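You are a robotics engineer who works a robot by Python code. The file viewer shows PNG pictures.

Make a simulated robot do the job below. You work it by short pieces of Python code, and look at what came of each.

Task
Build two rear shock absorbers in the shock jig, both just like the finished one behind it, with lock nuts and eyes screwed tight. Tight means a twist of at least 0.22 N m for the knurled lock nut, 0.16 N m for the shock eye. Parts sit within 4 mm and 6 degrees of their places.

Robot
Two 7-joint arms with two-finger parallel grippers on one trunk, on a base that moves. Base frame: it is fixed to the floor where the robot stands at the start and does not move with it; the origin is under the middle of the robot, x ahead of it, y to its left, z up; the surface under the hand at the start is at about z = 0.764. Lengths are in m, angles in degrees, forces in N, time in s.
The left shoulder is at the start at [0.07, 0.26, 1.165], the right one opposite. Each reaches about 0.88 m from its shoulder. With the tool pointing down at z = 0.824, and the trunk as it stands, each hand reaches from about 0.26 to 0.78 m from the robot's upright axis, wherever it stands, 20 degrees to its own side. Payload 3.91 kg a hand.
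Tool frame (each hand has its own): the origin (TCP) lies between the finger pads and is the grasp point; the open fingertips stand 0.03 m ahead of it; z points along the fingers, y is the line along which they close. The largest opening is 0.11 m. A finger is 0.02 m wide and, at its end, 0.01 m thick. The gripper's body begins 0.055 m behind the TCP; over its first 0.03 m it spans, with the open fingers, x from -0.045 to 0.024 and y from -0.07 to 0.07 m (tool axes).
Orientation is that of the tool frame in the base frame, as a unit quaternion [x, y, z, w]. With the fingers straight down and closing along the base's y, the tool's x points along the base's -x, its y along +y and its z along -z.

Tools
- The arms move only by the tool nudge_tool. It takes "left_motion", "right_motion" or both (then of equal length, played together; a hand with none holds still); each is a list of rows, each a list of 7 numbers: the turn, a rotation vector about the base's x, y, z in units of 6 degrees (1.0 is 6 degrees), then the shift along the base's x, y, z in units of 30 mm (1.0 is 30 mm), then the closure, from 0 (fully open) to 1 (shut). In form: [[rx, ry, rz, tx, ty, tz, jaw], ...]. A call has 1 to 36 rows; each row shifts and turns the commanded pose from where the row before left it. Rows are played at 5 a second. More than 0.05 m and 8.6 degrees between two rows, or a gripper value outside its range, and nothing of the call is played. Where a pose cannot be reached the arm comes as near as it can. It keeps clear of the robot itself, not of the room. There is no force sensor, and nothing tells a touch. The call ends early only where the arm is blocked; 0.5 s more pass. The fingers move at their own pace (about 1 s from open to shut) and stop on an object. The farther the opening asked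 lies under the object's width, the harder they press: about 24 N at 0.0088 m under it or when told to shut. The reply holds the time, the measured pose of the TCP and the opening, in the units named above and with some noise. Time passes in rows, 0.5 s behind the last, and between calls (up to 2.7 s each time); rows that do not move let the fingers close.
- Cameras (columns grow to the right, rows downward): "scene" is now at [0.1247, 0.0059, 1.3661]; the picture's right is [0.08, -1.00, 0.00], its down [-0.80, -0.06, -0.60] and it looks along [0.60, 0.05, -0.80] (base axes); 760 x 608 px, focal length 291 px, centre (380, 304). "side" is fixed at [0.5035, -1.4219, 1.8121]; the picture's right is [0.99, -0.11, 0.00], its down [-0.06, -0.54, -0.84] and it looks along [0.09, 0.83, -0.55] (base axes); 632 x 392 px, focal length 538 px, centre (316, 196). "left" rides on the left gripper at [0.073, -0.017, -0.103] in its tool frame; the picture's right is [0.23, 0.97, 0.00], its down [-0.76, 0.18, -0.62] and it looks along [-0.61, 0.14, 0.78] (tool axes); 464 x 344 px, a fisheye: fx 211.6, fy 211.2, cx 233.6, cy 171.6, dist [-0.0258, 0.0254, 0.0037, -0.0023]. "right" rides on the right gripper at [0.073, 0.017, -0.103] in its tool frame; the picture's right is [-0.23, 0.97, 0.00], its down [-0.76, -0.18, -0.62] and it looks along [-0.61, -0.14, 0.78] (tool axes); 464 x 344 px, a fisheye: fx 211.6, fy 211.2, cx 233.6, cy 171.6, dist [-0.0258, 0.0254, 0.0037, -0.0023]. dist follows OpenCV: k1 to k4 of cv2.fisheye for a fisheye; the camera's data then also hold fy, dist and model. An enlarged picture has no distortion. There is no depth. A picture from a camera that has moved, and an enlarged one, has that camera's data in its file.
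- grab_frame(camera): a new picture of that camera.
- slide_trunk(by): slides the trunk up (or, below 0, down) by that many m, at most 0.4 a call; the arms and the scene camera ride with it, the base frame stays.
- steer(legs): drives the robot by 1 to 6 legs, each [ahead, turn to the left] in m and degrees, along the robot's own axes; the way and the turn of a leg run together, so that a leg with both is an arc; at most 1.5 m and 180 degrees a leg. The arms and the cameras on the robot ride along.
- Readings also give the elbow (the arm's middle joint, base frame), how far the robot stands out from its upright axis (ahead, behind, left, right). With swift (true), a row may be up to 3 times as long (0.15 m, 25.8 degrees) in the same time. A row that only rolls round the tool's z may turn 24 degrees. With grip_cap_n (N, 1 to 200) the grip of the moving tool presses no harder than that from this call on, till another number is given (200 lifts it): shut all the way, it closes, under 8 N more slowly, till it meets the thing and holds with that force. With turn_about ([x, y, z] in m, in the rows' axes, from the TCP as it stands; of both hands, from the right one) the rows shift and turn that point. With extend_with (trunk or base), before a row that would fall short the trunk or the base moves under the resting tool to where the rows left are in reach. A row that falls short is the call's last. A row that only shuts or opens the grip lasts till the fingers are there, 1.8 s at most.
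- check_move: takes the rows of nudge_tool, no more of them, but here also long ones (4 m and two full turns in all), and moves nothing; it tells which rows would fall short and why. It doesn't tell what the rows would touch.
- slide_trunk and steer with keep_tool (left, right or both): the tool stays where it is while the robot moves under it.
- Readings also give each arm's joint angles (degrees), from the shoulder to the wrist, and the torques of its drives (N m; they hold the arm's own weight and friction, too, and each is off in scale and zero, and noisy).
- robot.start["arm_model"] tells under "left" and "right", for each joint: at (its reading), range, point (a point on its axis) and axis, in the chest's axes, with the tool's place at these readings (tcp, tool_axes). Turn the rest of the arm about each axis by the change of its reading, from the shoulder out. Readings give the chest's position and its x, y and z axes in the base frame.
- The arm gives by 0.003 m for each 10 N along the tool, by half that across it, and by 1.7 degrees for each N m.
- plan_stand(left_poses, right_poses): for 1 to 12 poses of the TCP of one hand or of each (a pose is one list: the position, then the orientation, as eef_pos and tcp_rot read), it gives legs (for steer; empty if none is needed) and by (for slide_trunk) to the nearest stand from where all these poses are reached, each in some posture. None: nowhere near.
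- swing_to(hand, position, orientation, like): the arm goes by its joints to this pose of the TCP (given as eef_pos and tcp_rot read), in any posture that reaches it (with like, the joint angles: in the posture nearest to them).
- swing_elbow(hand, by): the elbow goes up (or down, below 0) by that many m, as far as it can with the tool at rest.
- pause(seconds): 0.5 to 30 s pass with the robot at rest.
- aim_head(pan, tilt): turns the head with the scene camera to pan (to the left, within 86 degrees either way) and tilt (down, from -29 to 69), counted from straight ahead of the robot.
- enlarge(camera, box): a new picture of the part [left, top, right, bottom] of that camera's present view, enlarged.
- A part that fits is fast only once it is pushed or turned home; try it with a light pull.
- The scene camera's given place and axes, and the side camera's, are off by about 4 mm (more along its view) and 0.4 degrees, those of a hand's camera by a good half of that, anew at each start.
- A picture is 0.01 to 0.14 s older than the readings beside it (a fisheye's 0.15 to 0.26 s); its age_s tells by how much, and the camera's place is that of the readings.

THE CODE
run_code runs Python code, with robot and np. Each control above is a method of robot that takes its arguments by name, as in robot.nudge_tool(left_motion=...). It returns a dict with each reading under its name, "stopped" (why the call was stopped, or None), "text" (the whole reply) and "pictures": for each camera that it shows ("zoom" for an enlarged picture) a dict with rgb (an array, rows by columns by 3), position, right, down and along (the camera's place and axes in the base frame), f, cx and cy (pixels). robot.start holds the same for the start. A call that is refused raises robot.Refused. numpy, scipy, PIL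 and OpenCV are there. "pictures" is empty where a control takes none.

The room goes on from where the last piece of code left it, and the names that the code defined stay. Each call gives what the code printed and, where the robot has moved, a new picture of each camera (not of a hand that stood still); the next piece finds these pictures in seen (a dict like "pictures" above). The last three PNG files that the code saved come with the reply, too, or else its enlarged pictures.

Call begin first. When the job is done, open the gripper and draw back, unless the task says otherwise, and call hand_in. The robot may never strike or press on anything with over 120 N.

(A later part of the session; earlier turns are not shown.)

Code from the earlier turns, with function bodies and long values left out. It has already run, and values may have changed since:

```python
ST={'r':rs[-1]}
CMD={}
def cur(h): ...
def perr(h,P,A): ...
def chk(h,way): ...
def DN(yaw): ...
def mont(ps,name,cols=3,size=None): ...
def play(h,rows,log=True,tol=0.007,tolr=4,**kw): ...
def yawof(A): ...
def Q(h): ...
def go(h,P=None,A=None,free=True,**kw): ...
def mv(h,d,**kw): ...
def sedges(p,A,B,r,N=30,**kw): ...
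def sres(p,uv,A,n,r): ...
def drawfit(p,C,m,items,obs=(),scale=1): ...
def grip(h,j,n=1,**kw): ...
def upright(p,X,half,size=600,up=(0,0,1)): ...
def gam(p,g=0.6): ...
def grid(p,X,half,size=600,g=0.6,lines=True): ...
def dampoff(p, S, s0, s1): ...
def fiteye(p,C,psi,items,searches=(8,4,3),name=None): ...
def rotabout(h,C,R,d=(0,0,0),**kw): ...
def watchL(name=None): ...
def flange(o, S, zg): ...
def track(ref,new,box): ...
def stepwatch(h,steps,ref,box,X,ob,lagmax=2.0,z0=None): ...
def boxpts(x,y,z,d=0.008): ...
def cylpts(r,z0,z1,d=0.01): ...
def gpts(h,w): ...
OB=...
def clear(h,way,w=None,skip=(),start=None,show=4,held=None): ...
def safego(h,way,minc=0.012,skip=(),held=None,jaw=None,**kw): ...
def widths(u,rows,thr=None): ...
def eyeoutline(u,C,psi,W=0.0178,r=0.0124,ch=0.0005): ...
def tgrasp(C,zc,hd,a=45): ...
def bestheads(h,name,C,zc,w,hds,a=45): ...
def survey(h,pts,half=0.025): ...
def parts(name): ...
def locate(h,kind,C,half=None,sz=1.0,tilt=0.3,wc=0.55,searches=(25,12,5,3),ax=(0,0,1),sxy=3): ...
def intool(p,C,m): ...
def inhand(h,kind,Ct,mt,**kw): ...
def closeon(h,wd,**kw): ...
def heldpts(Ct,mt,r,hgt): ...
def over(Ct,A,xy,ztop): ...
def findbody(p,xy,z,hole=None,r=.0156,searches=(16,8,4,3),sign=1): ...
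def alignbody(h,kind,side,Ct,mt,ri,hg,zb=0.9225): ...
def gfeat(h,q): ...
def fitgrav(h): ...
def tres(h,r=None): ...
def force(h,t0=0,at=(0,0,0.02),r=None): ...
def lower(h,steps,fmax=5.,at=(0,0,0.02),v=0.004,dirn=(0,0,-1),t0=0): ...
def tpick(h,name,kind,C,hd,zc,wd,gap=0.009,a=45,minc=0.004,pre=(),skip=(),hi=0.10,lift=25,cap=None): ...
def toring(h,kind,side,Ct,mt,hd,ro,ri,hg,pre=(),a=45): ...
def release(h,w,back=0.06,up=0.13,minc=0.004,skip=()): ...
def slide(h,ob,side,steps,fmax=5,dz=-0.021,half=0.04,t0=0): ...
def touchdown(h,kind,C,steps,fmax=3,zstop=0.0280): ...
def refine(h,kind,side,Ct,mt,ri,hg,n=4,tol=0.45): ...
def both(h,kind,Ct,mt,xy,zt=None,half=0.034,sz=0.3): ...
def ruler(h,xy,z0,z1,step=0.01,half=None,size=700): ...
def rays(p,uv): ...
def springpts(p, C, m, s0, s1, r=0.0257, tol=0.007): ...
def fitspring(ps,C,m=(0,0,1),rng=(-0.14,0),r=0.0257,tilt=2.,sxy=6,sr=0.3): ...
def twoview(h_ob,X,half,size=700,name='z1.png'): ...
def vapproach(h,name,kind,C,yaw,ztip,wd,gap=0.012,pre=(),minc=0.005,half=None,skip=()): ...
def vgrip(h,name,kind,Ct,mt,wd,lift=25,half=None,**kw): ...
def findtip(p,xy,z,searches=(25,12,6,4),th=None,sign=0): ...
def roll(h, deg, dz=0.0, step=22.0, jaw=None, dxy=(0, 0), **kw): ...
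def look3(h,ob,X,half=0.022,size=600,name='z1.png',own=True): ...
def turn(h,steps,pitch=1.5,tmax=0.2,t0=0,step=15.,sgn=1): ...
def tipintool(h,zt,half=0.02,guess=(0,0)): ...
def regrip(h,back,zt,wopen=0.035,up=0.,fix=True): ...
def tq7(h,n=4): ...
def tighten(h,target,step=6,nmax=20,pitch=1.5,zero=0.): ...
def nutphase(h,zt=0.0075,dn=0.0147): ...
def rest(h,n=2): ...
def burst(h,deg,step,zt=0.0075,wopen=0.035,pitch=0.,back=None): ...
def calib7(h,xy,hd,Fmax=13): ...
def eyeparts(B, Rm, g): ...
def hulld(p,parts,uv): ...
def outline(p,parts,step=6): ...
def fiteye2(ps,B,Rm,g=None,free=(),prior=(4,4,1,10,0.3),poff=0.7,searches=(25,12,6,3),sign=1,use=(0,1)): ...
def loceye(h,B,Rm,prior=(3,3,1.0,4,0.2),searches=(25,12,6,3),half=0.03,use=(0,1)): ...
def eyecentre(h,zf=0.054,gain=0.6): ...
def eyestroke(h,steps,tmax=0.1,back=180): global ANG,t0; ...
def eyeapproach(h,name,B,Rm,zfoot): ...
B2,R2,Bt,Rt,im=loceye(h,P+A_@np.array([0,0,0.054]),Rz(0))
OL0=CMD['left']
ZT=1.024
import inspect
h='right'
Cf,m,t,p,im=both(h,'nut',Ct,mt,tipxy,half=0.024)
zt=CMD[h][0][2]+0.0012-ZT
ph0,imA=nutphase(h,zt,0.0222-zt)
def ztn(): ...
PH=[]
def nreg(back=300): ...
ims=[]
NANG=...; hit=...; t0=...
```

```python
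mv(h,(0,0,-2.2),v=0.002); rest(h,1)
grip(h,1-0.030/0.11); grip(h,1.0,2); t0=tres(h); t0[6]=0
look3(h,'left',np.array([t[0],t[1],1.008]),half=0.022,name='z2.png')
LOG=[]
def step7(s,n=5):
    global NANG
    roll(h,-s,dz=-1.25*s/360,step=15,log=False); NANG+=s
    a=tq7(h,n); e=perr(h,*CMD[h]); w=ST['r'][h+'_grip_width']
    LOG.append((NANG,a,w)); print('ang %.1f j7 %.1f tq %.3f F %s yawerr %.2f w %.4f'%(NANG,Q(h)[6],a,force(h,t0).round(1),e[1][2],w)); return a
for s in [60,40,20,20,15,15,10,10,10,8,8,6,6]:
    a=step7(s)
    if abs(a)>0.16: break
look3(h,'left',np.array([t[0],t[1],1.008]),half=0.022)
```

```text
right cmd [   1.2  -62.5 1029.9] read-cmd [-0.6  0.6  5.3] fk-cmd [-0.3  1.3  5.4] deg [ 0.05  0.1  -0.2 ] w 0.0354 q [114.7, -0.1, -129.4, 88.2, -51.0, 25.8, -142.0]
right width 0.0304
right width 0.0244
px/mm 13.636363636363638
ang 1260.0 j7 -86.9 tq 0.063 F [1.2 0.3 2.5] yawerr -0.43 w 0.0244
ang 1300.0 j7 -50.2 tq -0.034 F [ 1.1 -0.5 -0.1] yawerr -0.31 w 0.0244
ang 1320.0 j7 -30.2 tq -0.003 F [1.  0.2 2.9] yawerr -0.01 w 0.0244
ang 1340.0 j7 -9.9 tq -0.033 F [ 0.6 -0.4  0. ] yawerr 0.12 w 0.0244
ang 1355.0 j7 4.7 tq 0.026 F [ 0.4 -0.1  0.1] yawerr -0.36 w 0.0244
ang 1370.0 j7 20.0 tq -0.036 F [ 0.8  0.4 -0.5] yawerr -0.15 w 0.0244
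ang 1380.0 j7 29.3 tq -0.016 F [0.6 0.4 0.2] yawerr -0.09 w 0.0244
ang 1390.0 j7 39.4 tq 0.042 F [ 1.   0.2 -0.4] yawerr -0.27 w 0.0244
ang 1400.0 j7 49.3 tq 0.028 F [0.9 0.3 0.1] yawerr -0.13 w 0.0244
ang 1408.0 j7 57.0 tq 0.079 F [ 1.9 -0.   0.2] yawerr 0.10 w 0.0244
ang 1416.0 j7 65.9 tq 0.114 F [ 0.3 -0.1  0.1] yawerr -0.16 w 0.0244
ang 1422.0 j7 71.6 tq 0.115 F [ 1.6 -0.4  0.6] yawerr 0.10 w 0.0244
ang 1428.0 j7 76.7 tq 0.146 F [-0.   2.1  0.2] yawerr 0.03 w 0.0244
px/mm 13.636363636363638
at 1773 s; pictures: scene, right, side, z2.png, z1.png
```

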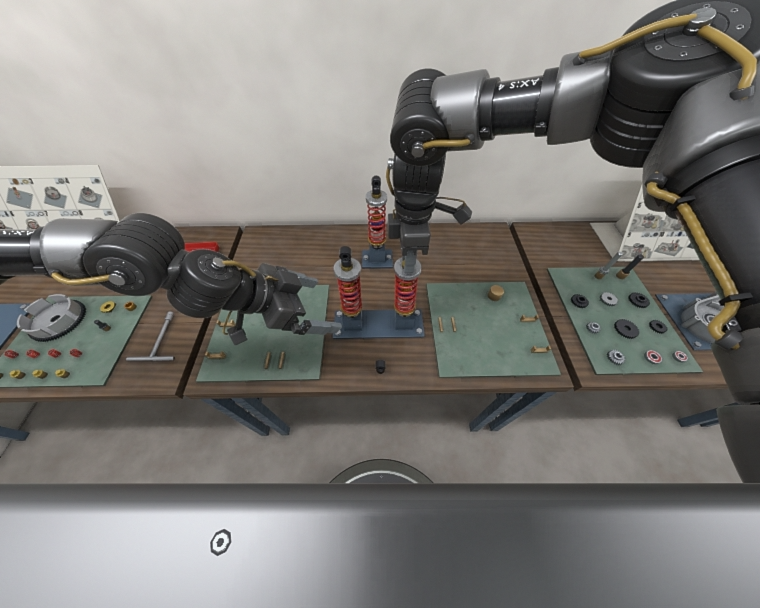

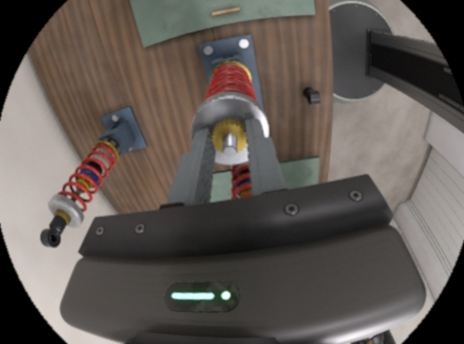

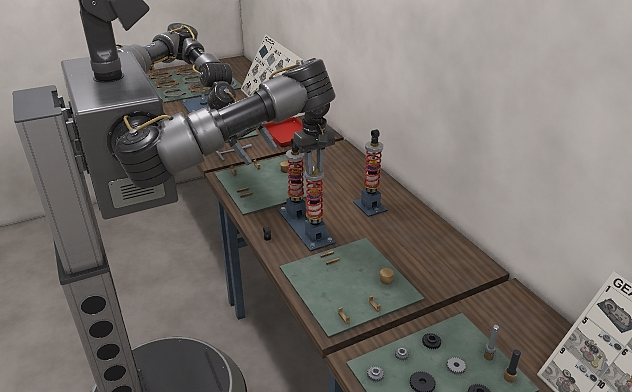

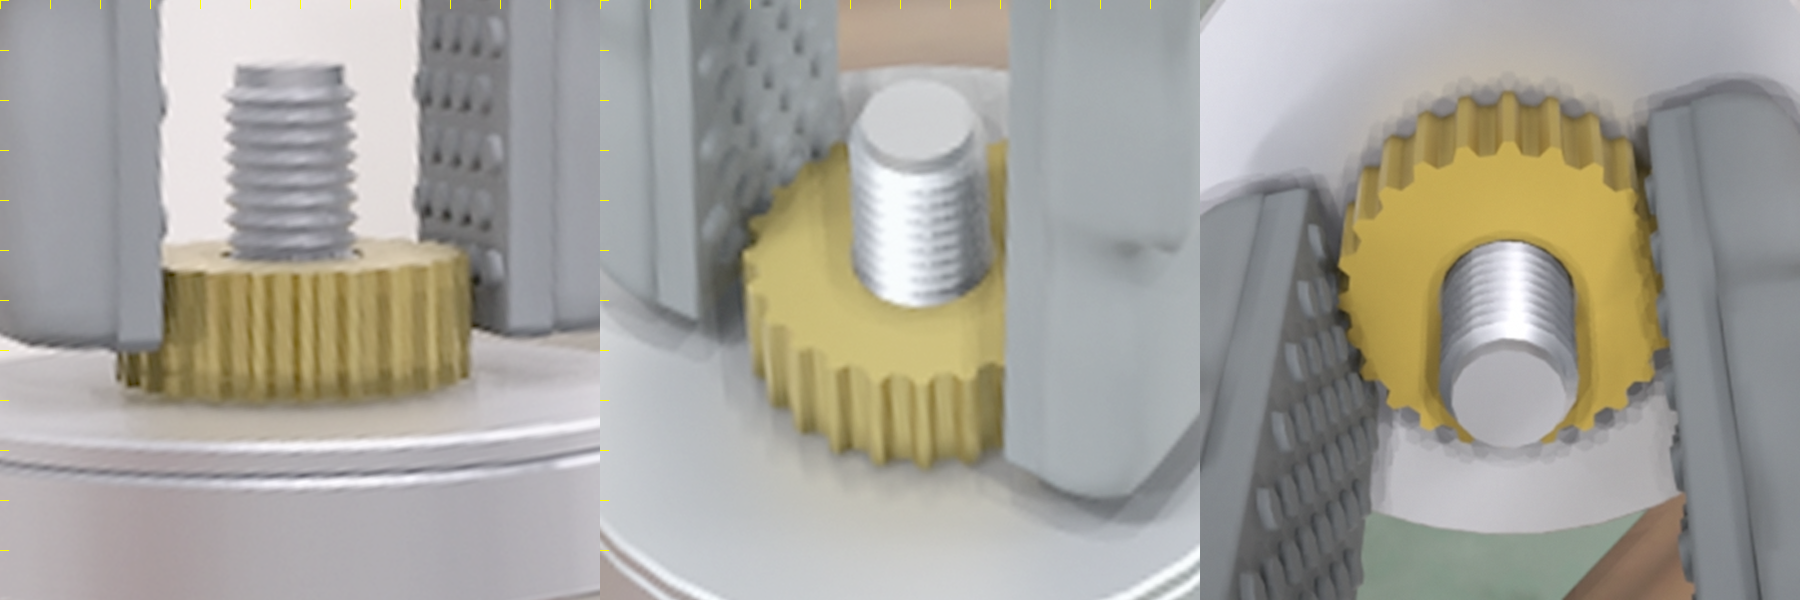

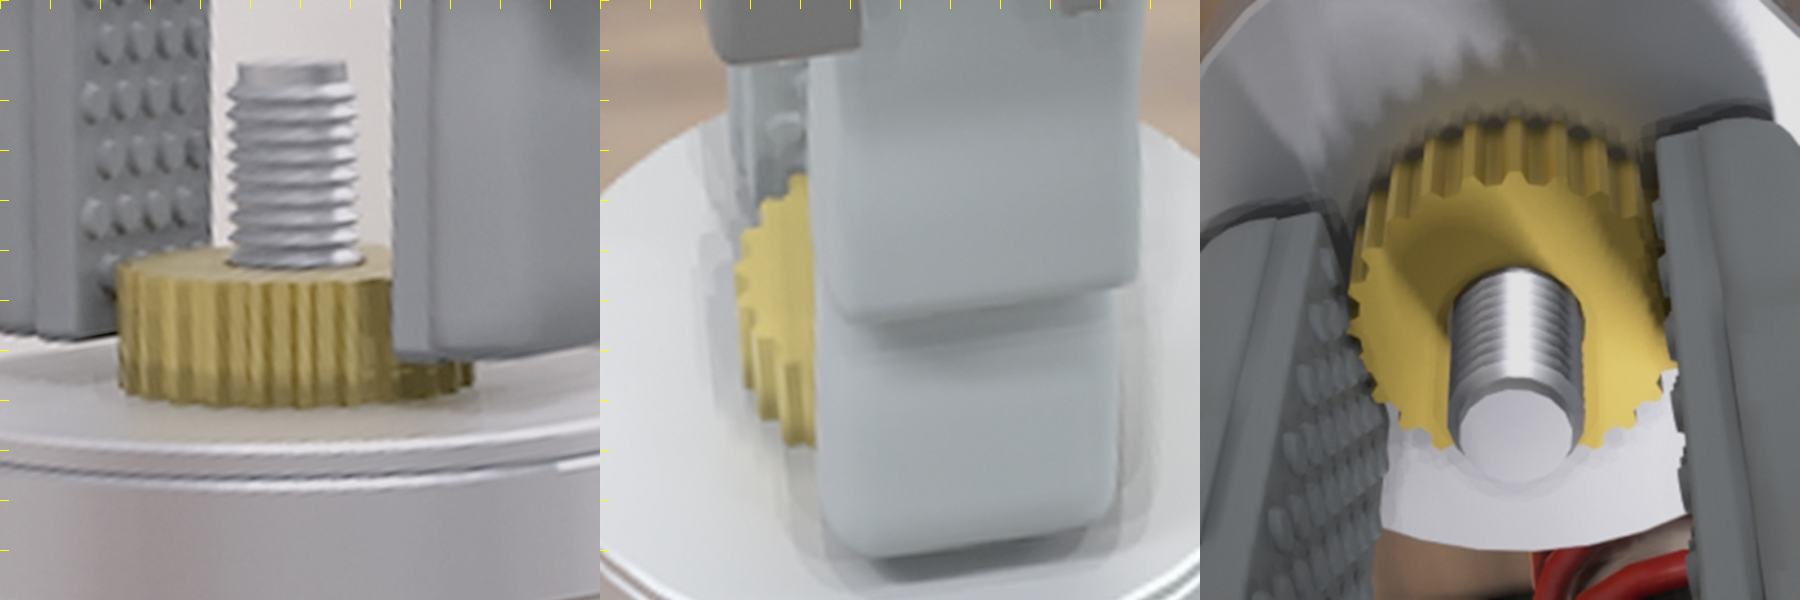

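```python
zt=0.0085; ims=[]
ph,im=nutphase(h,zt,0.0147); print('expected phase',(5.36-(NANG-1200))%15)
for k in range(10):
    a=step7(3,n=6)
    ph,im=nutphase(h,zt,0.0147); ims.append(im); print('   expected phase %.2f'%((5.36-(NANG-1200))%15))
    if a>0.4: break
mont(ims[::3],'z2.png',cols=4,size=440)
```

```text
tooth phase 3.52 (sides [1.44 5.6 ], amp [0.05  0.037]) score 55
expected phase 2.3600000000000136
ang 1431.0 j7 79.5 tq 0.162 F [0.7 0.7 2.7] yawerr -0.19 w 0.0244
tooth phase 0.38 (sides [13.06  2.69], amp [0.049 0.03 ]) score 47
   expected phase 14.36
ang 1434.0 j7 82.5 tq 0.132 F [1.8 0.7 2.7] yawerr -0.14 w 0.0244
tooth phase 12.41 (sides [10.25 14.57], amp [0.053 0.027]) score 45
   expected phase 11.36
ang 1437.0 j7 85.9 tq 0.144 F [1.1 0.1 3.5] yawerr 0.15 w 0.0242
tooth phase 9.97 (sides [ 7.69 12.25], amp [0.054 0.025]) score 45
   expected phase 8.36
ang 1440.0 j7 88.8 tq 0.176 F [0.7 0.5 3.3] yawerr -0.10 w 0.0246
tooth phase 6.86 (sides [4.58 9.15], amp [0.054 0.024]) score 46
   expected phase 5.36
ang 1443.0 j7 91.8 tq 0.147 F [ 1.2 -0.  -0.7] yawerr 0.05 w 0.0246
tooth phase 4.18 (sides [2.16 6.21], amp [0.058 0.022]) score 47
   expected phase 2.36
ang 1446.0 j7 95.0 tq 0.147 F [ 0.8  0.1 -0.6] yawerr 0.13 w 0.0246
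tooth phase 1.71 (sides [14.75  3.66], amp [0.059 0.023]) score 52
   expected phase 14.36
ang 1449.0 j7 98.4 tq 0.140 F [ 0.9  1.2 -0.3] yawerr -0.03 w 0.0246
tooth phase 14.13 (sides [12.65  0.61], amp [0.061 0.033]) score 59
   expected phase 11.36
ang 1452.0 j7 101.1 tq 0.160 F [ 1.1  0.4 -0.3] yawerr 0.05 w 0.0246
tooth phase 11.31 (sides [ 9.75 12.88], amp [0.06  0.034]) score 69
   expected phase 8.36
ang 1455.0 j7 103.8 tq 0.204 F [-0.   0.2 -0.1] yawerr 0.14 w 0.0246
tooth phase 8.56 (sides [ 7.09 10.02], amp [0.06  0.034]) score 71
   expected phase 5.36
ang 1458.0 j7 107.3 tq 0.128 F [-0.   1.3 -1. ] yawerr -0.11 w 0.0246
tooth phase 7.08 (sides [5.77 8.39], amp [0.064 0.043]) score 70
   expected phase 2.36
at 1797 s; pictures: scene, right, side, z2.png
```

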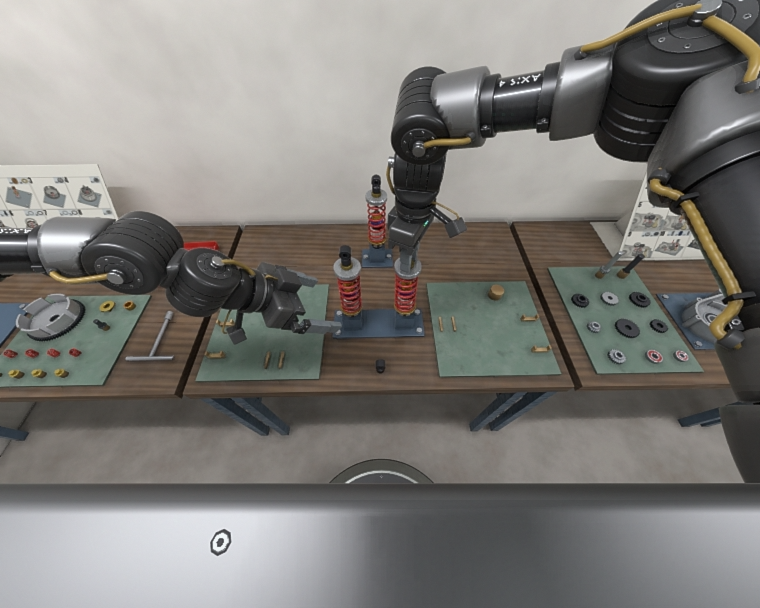

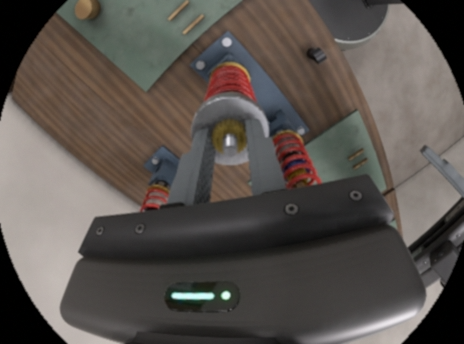

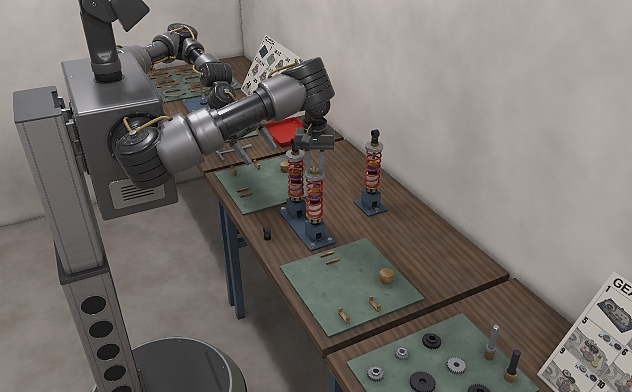

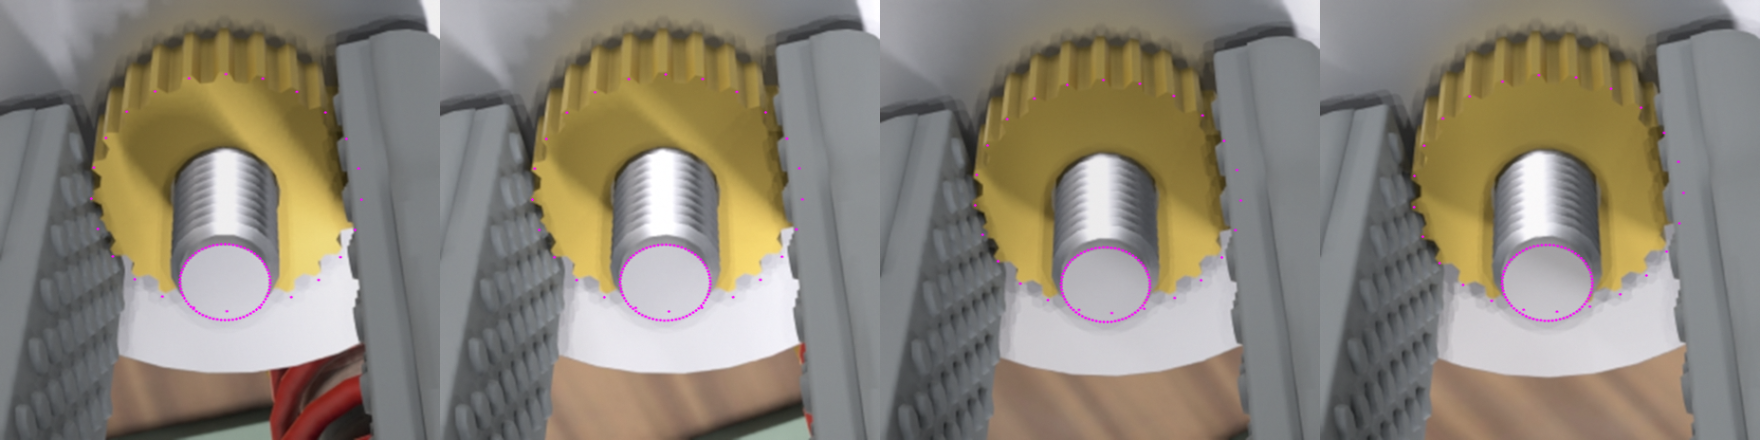

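```python
for k in range(8):
    a=step7(3,n=6)
    ph,im=nutphase(h,zt,0.0147); ims.append(im); print('   expected phase %.2f'%((5.36-(NANG-1200))%15))
    if a>0.4: break
mont(ims[-8::2],'z2.png',cols=4,size=440)
```

```text
ang 1461.0 j7 110.0 tq 0.150 F [ 0.4  0.3 -0.2] yawerr 0.05 w 0.0250
tooth phase 6.62 (sides [5.11 8.13], amp [0.068 0.043]) score 69
   expected phase 14.36
ang 1464.0 j7 112.9 tq 0.140 F [0.3 0.8 0. ] yawerr -0.21 w 0.0251
tooth phase 6.20 (sides [4.52 7.87], amp [0.065 0.044]) score 68
   expected phase 11.36
ang 1467.0 j7 115.6 tq 0.080 F [ 0.4  0.5 -0.2] yawerr -0.08 w 0.0251
tooth phase 5.92 (sides [4.69 7.15], amp [0.054 0.034]) score 67
   expected phase 8.36
ang 1470.0 j7 119.2 tq 0.051 F [ 0.8  0.6 -0. ] yawerr 0.06 w 0.0251
tooth phase 5.94 (sides [4.98 6.9 ], amp [0.056 0.044]) score 66
   expected phase 5.36
ang 1473.0 j7 122.3 tq 0.049 F [0.9 0.1 0.1] yawerr -0.15 w 0.0250
tooth phase 5.84 (sides [5.   6.68], amp [0.054 0.043]) score 67
   expected phase 2.36
ang 1476.0 j7 125.1 tq 0.022 F [ 1.4  0.5 -1.9] yawerr -0.30 w 0.0246
tooth phase 5.65 (sides [4.51 6.79], amp [0.058 0.034]) score 69
   expected phase 14.36
ang 1479.0 j7 128.0 tq -0.033 F [ 1.   0.  -0.1] yawerr -0.23 w 0.0245
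tooth phase 5.80 (sides [4.57 7.03], amp [0.051 0.037]) score 64
   expected phase 11.36
ang 1482.0 j7 131.3 tq 0.055 F [ 1.   0.  -0.5] yawerr 0.00 w 0.0245
tooth phase 5.73 (sides [4.96 6.5 ], amp [0.042 0.041]) score 64
   expected phase 8.36
at 1816 s; pictures: scene, right, side, z2.png
```

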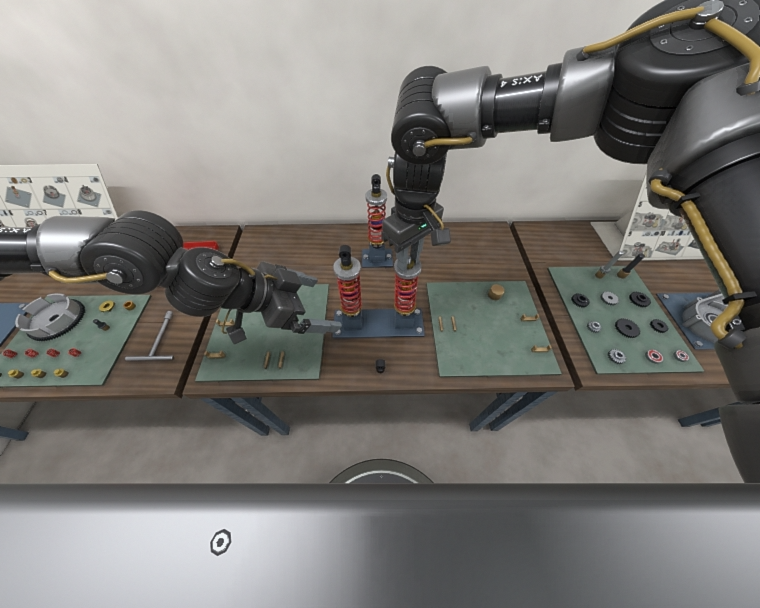

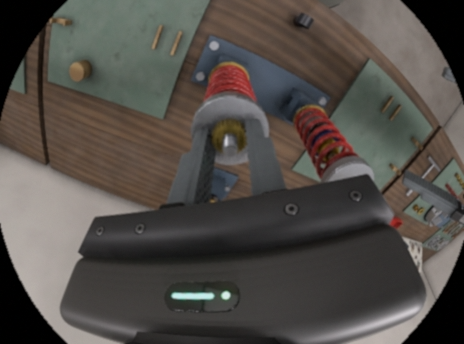

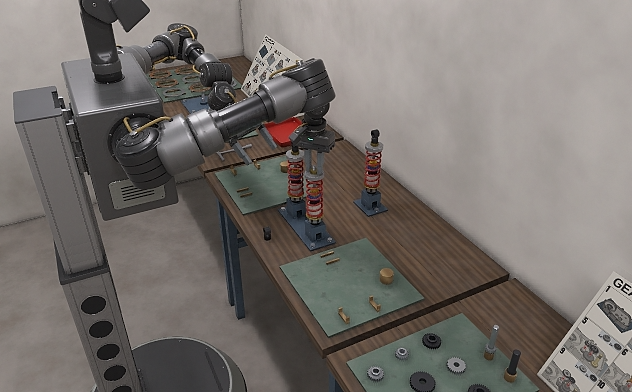

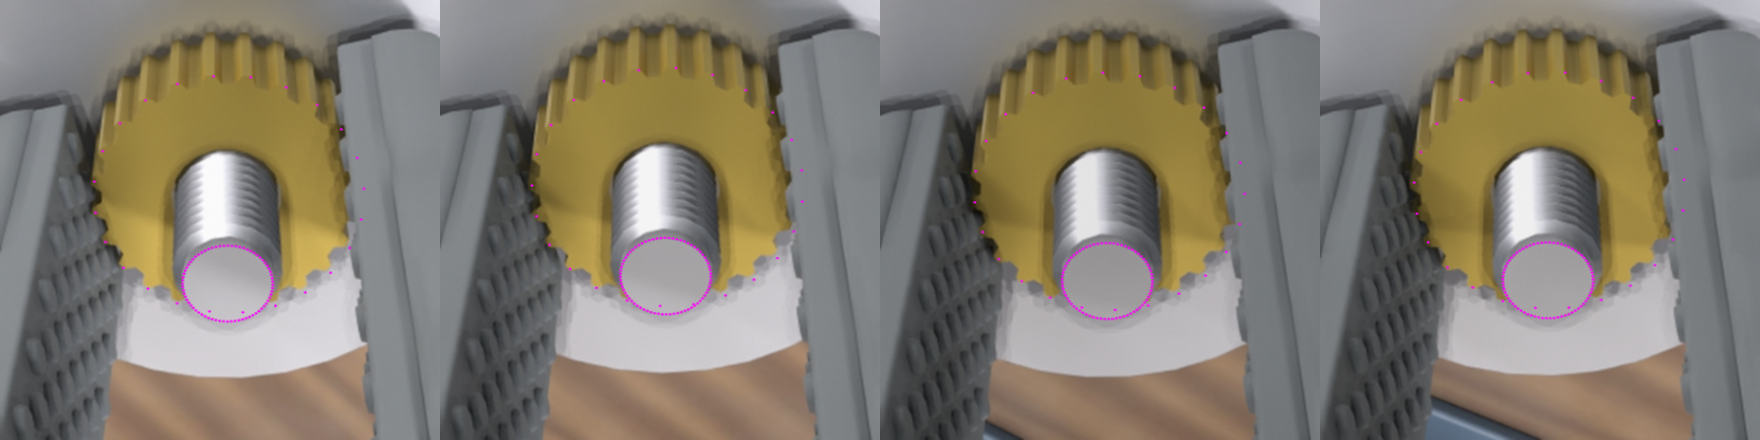

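```python
grip(h,1-0.035/0.11); roll(h,125.4-yawof(CMD[h][1]),log=False); rest(h,1)
c,im,sc=tipintool(h,0.0085)
if sc>40 and np.linalg.norm(c[:2])>0.0006: mv(h,CMD[h][1]@np.r_[c[:2],0]*1000*0.6,quiet=True)
ph,im=nutphase(h,0.0085); PH2=[ph]; ims=[im]
for k in range(4):
    ph,im=burst(h,12 if k==0 else 24,24,zt=0.0085); PH2.append(ph); ims.append(im)
print(np.round(PH2,2))
look3(h,'left',np.array([t[0],t[1],1.008]),half=0.022)
mont(ims[:4],'z2.png',cols=4,size=440)
```

```text
right width 0.0356
tip in tool [0.1  0.93 8.51] score 65
Traceback (most recent call last):
  File "code35", line 12, in mv
    def mv(h,d,**kw): return go(h,CMD[h][0]+np.array(d)/1000.,free=False,**kw)
                             ~~^^^^^^^^^^^^^^^^^^^^^^^^^^^^^^^^^^^^^^^^^^^^^^^
  File "code35", line 9, in go
    r=_go(h,P,A,**kw)
  File "code13", line 31, in go
    r=play(h,rows,**kw)
  File "code21", line 16, in play
    if log: LOG[h].append(dict(r={k:v for k,v in r.items() if k not in('pictures','text')},cmd=CMD[h]))
            ~~~^^^
TypeError: list indices must be integers or slices, not str
at 1821 s; pictures: scene, right, side, 3614_zoom.png
```

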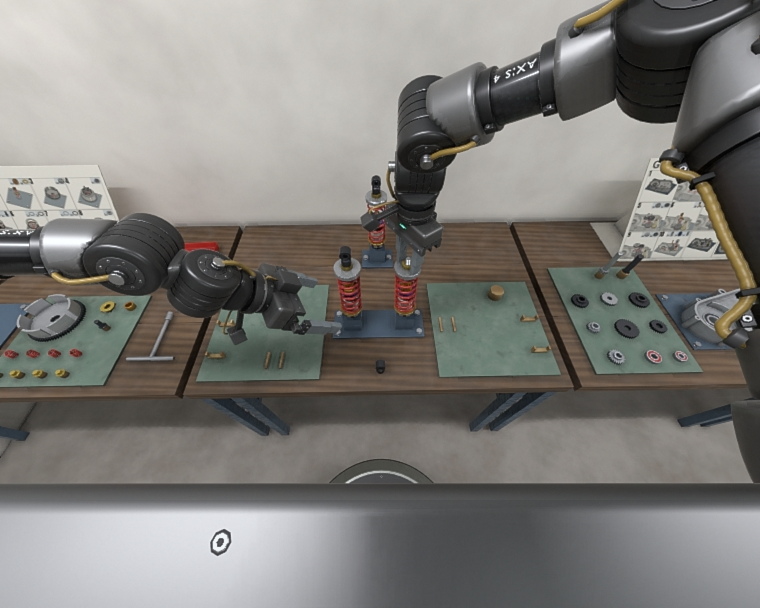

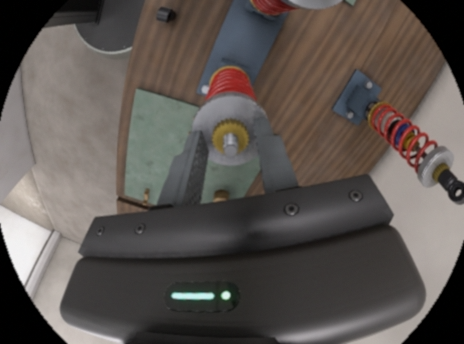

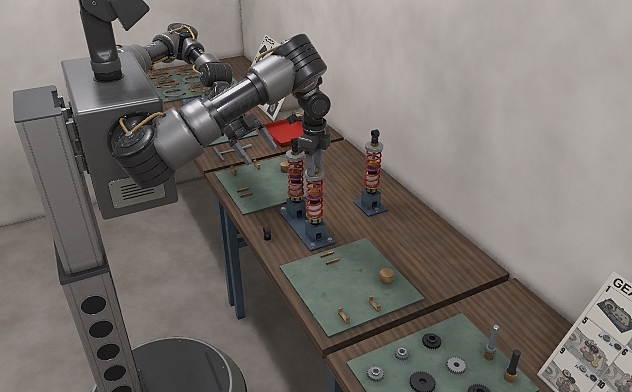

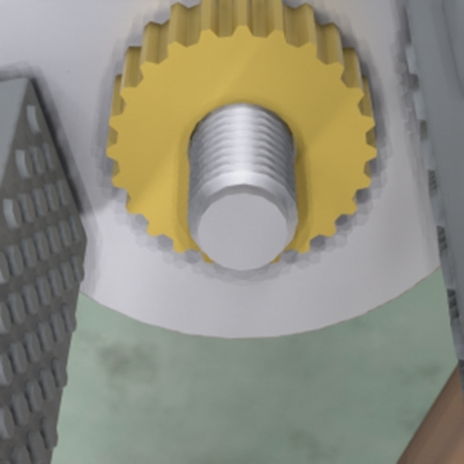

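```python
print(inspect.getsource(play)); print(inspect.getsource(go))
NLOG=LOG; LOG={'left':[],'right':[]}
import types
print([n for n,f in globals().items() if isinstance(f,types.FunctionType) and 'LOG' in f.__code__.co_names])
print(CMD[h][0],cur(h)[0],yawof(CMD[h][1]))
```

```text
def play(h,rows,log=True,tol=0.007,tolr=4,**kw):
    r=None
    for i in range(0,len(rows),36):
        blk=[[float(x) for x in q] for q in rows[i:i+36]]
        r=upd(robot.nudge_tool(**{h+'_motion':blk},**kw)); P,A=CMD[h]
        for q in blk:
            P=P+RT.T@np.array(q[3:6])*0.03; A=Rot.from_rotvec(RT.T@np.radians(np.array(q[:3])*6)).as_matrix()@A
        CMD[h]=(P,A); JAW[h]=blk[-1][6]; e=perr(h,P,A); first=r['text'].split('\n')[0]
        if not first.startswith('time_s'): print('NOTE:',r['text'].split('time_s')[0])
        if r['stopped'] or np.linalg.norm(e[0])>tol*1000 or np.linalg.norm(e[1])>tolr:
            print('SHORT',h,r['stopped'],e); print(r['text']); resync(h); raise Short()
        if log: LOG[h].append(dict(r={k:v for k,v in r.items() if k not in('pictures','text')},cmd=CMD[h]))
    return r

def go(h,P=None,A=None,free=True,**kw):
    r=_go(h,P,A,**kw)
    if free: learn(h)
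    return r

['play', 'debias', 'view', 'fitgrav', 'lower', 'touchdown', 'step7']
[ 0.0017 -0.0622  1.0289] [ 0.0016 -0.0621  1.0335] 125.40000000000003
at 1821 s; pictures: none, as the robot has not moved
```

```python
def step7(s,n=5,pitch=1.25):
    global NANG
    roll(h,-s,dz=-pitch*s/360,step=15,log=False); NANG+=s
    a=tq7(h,n); e=perr(h,*CMD[h]); w=ST['r'][h+'_grip_width']
    NLOG.append((NANG,a,w)); print('ang %.1f j7 %.1f tq %.3f F %s yawerr %.2f w %.4f'%(NANG,Q(h)[6],a,force(h,t0).round(1),e[1][2],w)); return a
ph,im=nutphase(h,0.0085); PH2=[ph]; ims=[im]
for k in range(4):
    ph,im=burst(h,12 if k==0 else 24,24,zt=0.0085); PH2.append(ph); ims.append(im)
print(np.round(PH2,2))
look3(h,'left',np.array([t[0],t[1],1.008]),half=0.022)
mont(ims[:4],'z2.png',cols=4,size=440)
```

```text
tooth phase 6.05 (sides [7.21 4.88], amp [0.021 0.064]) score 67
right width 0.0244
closed tq 0.017; after 12 deg at 24/row: tq 0.266 yawerr 0.32 w 0.0244 -> 0.0248
right width 0.0346
tooth phase 1.01 (sides [ 2.48 14.53], amp [0.023 0.06 ]) score 68
right width 0.0245
closed tq -0.044; after 24 deg at 24/row: tq 0.165 yawerr -0.04 w 0.0245 -> 0.0247
right width 0.035
tooth phase 10.12 (sides [11.52  8.72], amp [0.017 0.063]) score 68
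right width 0.025
closed tq 0.006; after 24 deg at 24/row: tq 0.056 yawerr -0.45 w 0.0250 -> 0.0250
right width 0.0351
tooth phase 10.00 (sides [11.54  8.46], amp [0.02  0.071]) score 66
right width 0.0249
closed tq 0.096; after 24 deg at 24/row: tq 0.106 yawerr -0.04 w 0.0249 -> 0.0250
right width 0.035
tooth phase 9.78 (sides [11.16  8.41], amp [0.016 0.065]) score 67
[ 6.05  1.01 10.12 10.    9.78]
px/mm 13.636363636363638
at 1837 s; pictures: scene, side, z1.png, z2.png
```

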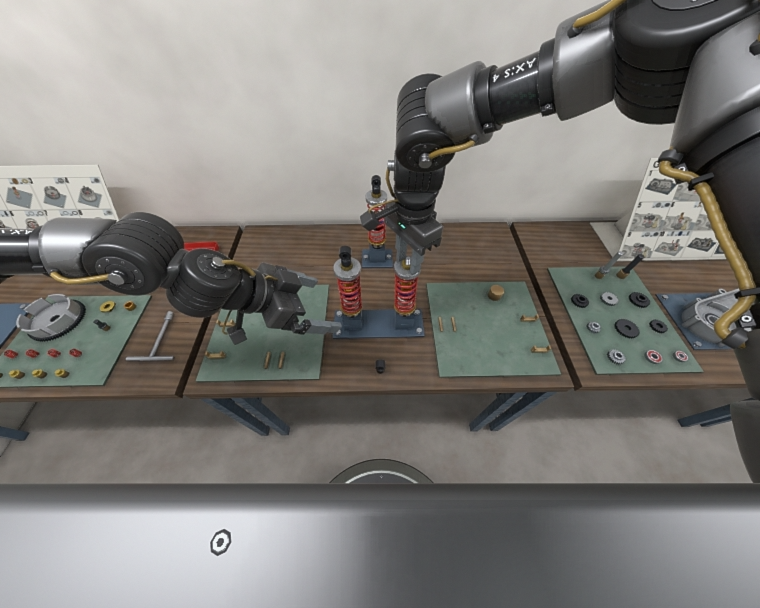

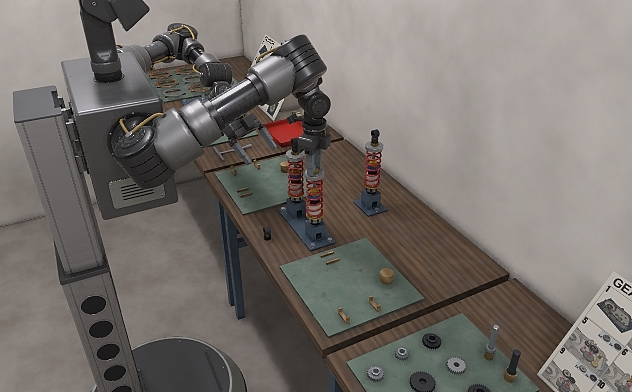

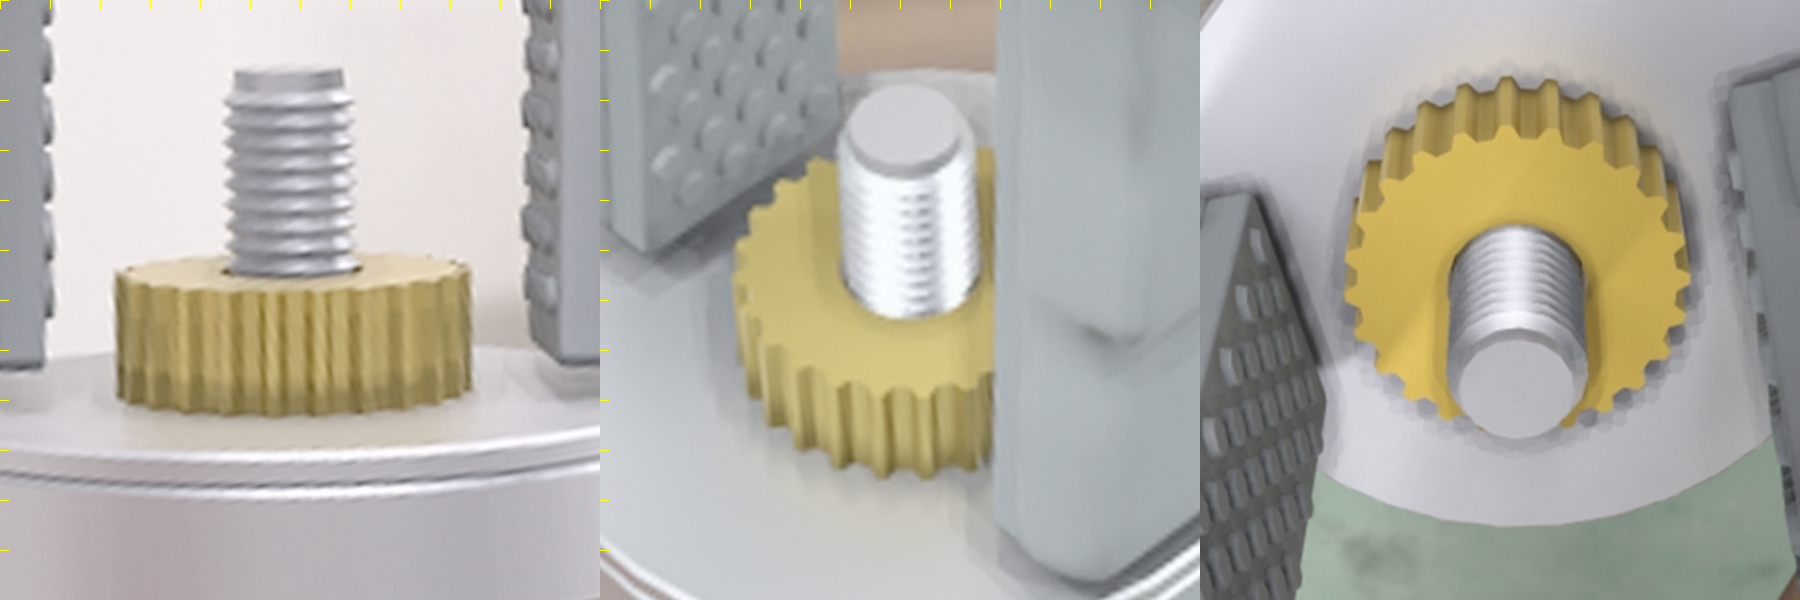

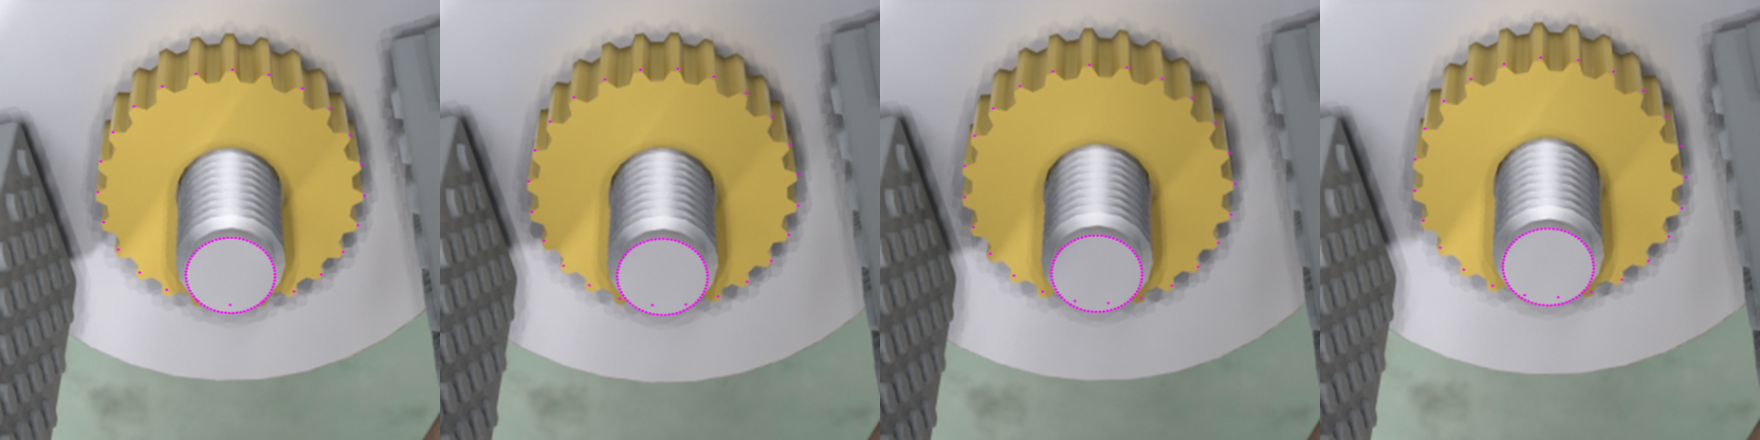

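```python
roll(h,-11.3,log=False); rest(h,1)
ph,im=nutphase(h,0.0085); PH2=[ph]
for deg in (12,24,48):
    ph,im=burst(h,deg,24,zt=0.0085); PH2.append(ph)
print(np.round(PH2,2))
look3(h,'left',np.array([t[0],t[1],1.008]),half=0.022)
```

```text
tooth phase 9.84 (sides [11.37  8.31], amp [0.031 0.053]) score 72
right width 0.0245
closed tq 0.025; after 12 deg at 24/row: tq 0.185 yawerr 0.18 w 0.0245 -> 0.0250
right width 0.0349
tooth phase 9.59 (sides [10.87  8.31], amp [0.023 0.048]) score 72
right width 0.0243
closed tq -0.015; after 24 deg at 24/row: tq 0.015 yawerr -0.48 w 0.0243 -> 0.0246
right width 0.0348
tooth phase 9.42 (sides [10.82  8.01], amp [0.026 0.053]) score 72
right width 0.0244
closed tq -0.015; after 48 deg at 24/row: tq 0.086 yawerr -0.18 w 0.0244 -> 0.0250
right width 0.0349
tooth phase 9.24 (sides [10.63  7.84], amp [0.028 0.06 ]) score 72
[9.84 9.59 9.42 9.24]
px/mm 13.636363636363638
at 1851 s; pictures: scene, right, side, z1.png
```

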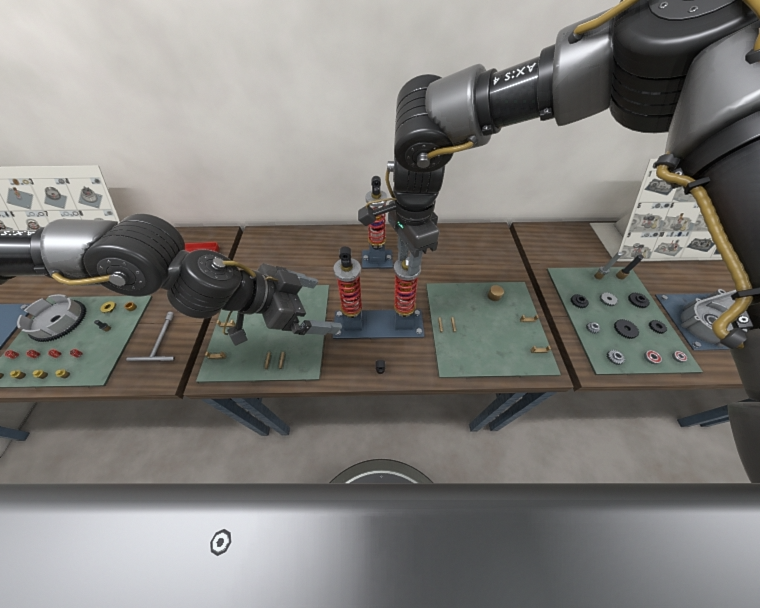

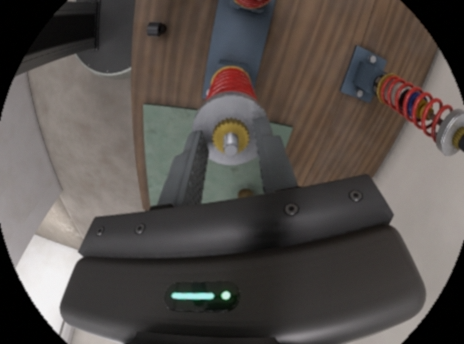

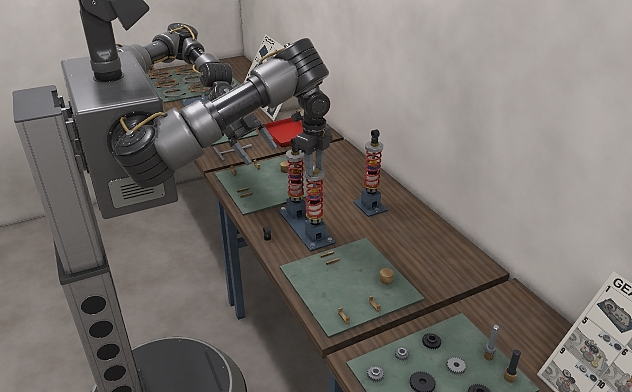

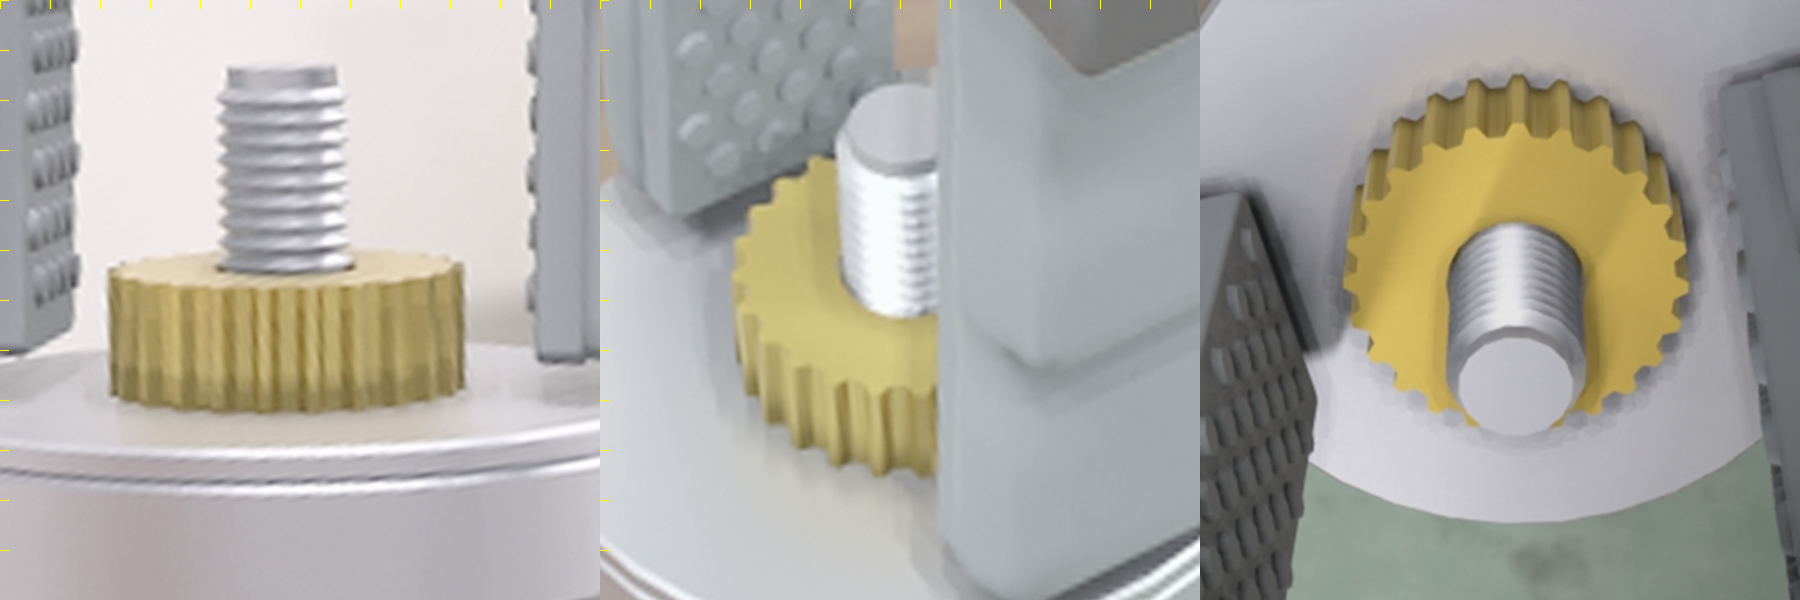

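```python
mv(h,(0,0,55),v=0.02)
OB['nutR2']=(0.0016,-0.066,0.013,1.009)
look3(h,'left',np.array([0.0016,-0.064,1.005]),half=0.04)
print(OL0[0],CMD['left'][0])
PL=CMD['left'][0]; AL=CMD['left'][1]
safego('left',[(PL+np.array([-0.03,0.07,0.01]),AL),(PL+np.array([-0.04,0.16,0.03]),AL)],minc=0.012)
print(B2,R2,OB['eye2'])
for yaw in (90,-90):
    way=[(np.array([-0.07,-0.06,1.10]),DN(yaw if yaw>0 else 10)),(np.array([-0.135,0.0,1.05]),DN(yaw)),(np.array([-0.135,0.0,0.87]),DN(yaw)),(np.array([-0.135,0.0,0.815]),DN(yaw))]
    print(yaw,chk(h,way)); clear(h,way,w=0.04,skip=('table',))
```

```text
right cmd [   1.7  -62.2 1083.9] read-cmd [ 0.  -1.3  3.9] fk-cmd [-0.4 -1.4  4.7] deg [-0.    0.01 -0.38] w 0.0349 q [117.7, 1.8, -122.8, 87.3, -59.5, 29.0, -119.3]
px/mm 7.5
[-0.105   0.1249  1.0199] [-0.105   0.1249  1.0199]
clear: finger-capL 41, finger-sprL 43, finger-eyeL 55
left cmd [-145.   284.9 1049.9] read-cmd [ 0.7 -0.4 -2.9] fk-cmd [ 1.  -2.  -2.8] deg [ 0.11 -0.03  0.06] w 0.11 q [90.6, 80.9, -100.7, 137.0, -38.4, -0.8, 80.3]
[-0.1352 -0.0001  0.7609] [[ 1.     -0.0015  0.0001]
 [ 0.0015  1.      0.0005]
 [-0.0001 -0.0005  1.    ]] (np.float64(-0.13520312735669132), np.float64(-0.00013392677834161157), 0.0155, 0.81)
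90 every row is in reach
clear: finger-eye2 4, finger-rodR 31, finger-nutR2 45, body-capR2 50
-90 every row is in reach
clear: finger-eye2 4, finger-rodR 31, finger-nutR2 45, body-capR2 50
at 1854 s; pictures: scene, right, left, side, z1.png
```

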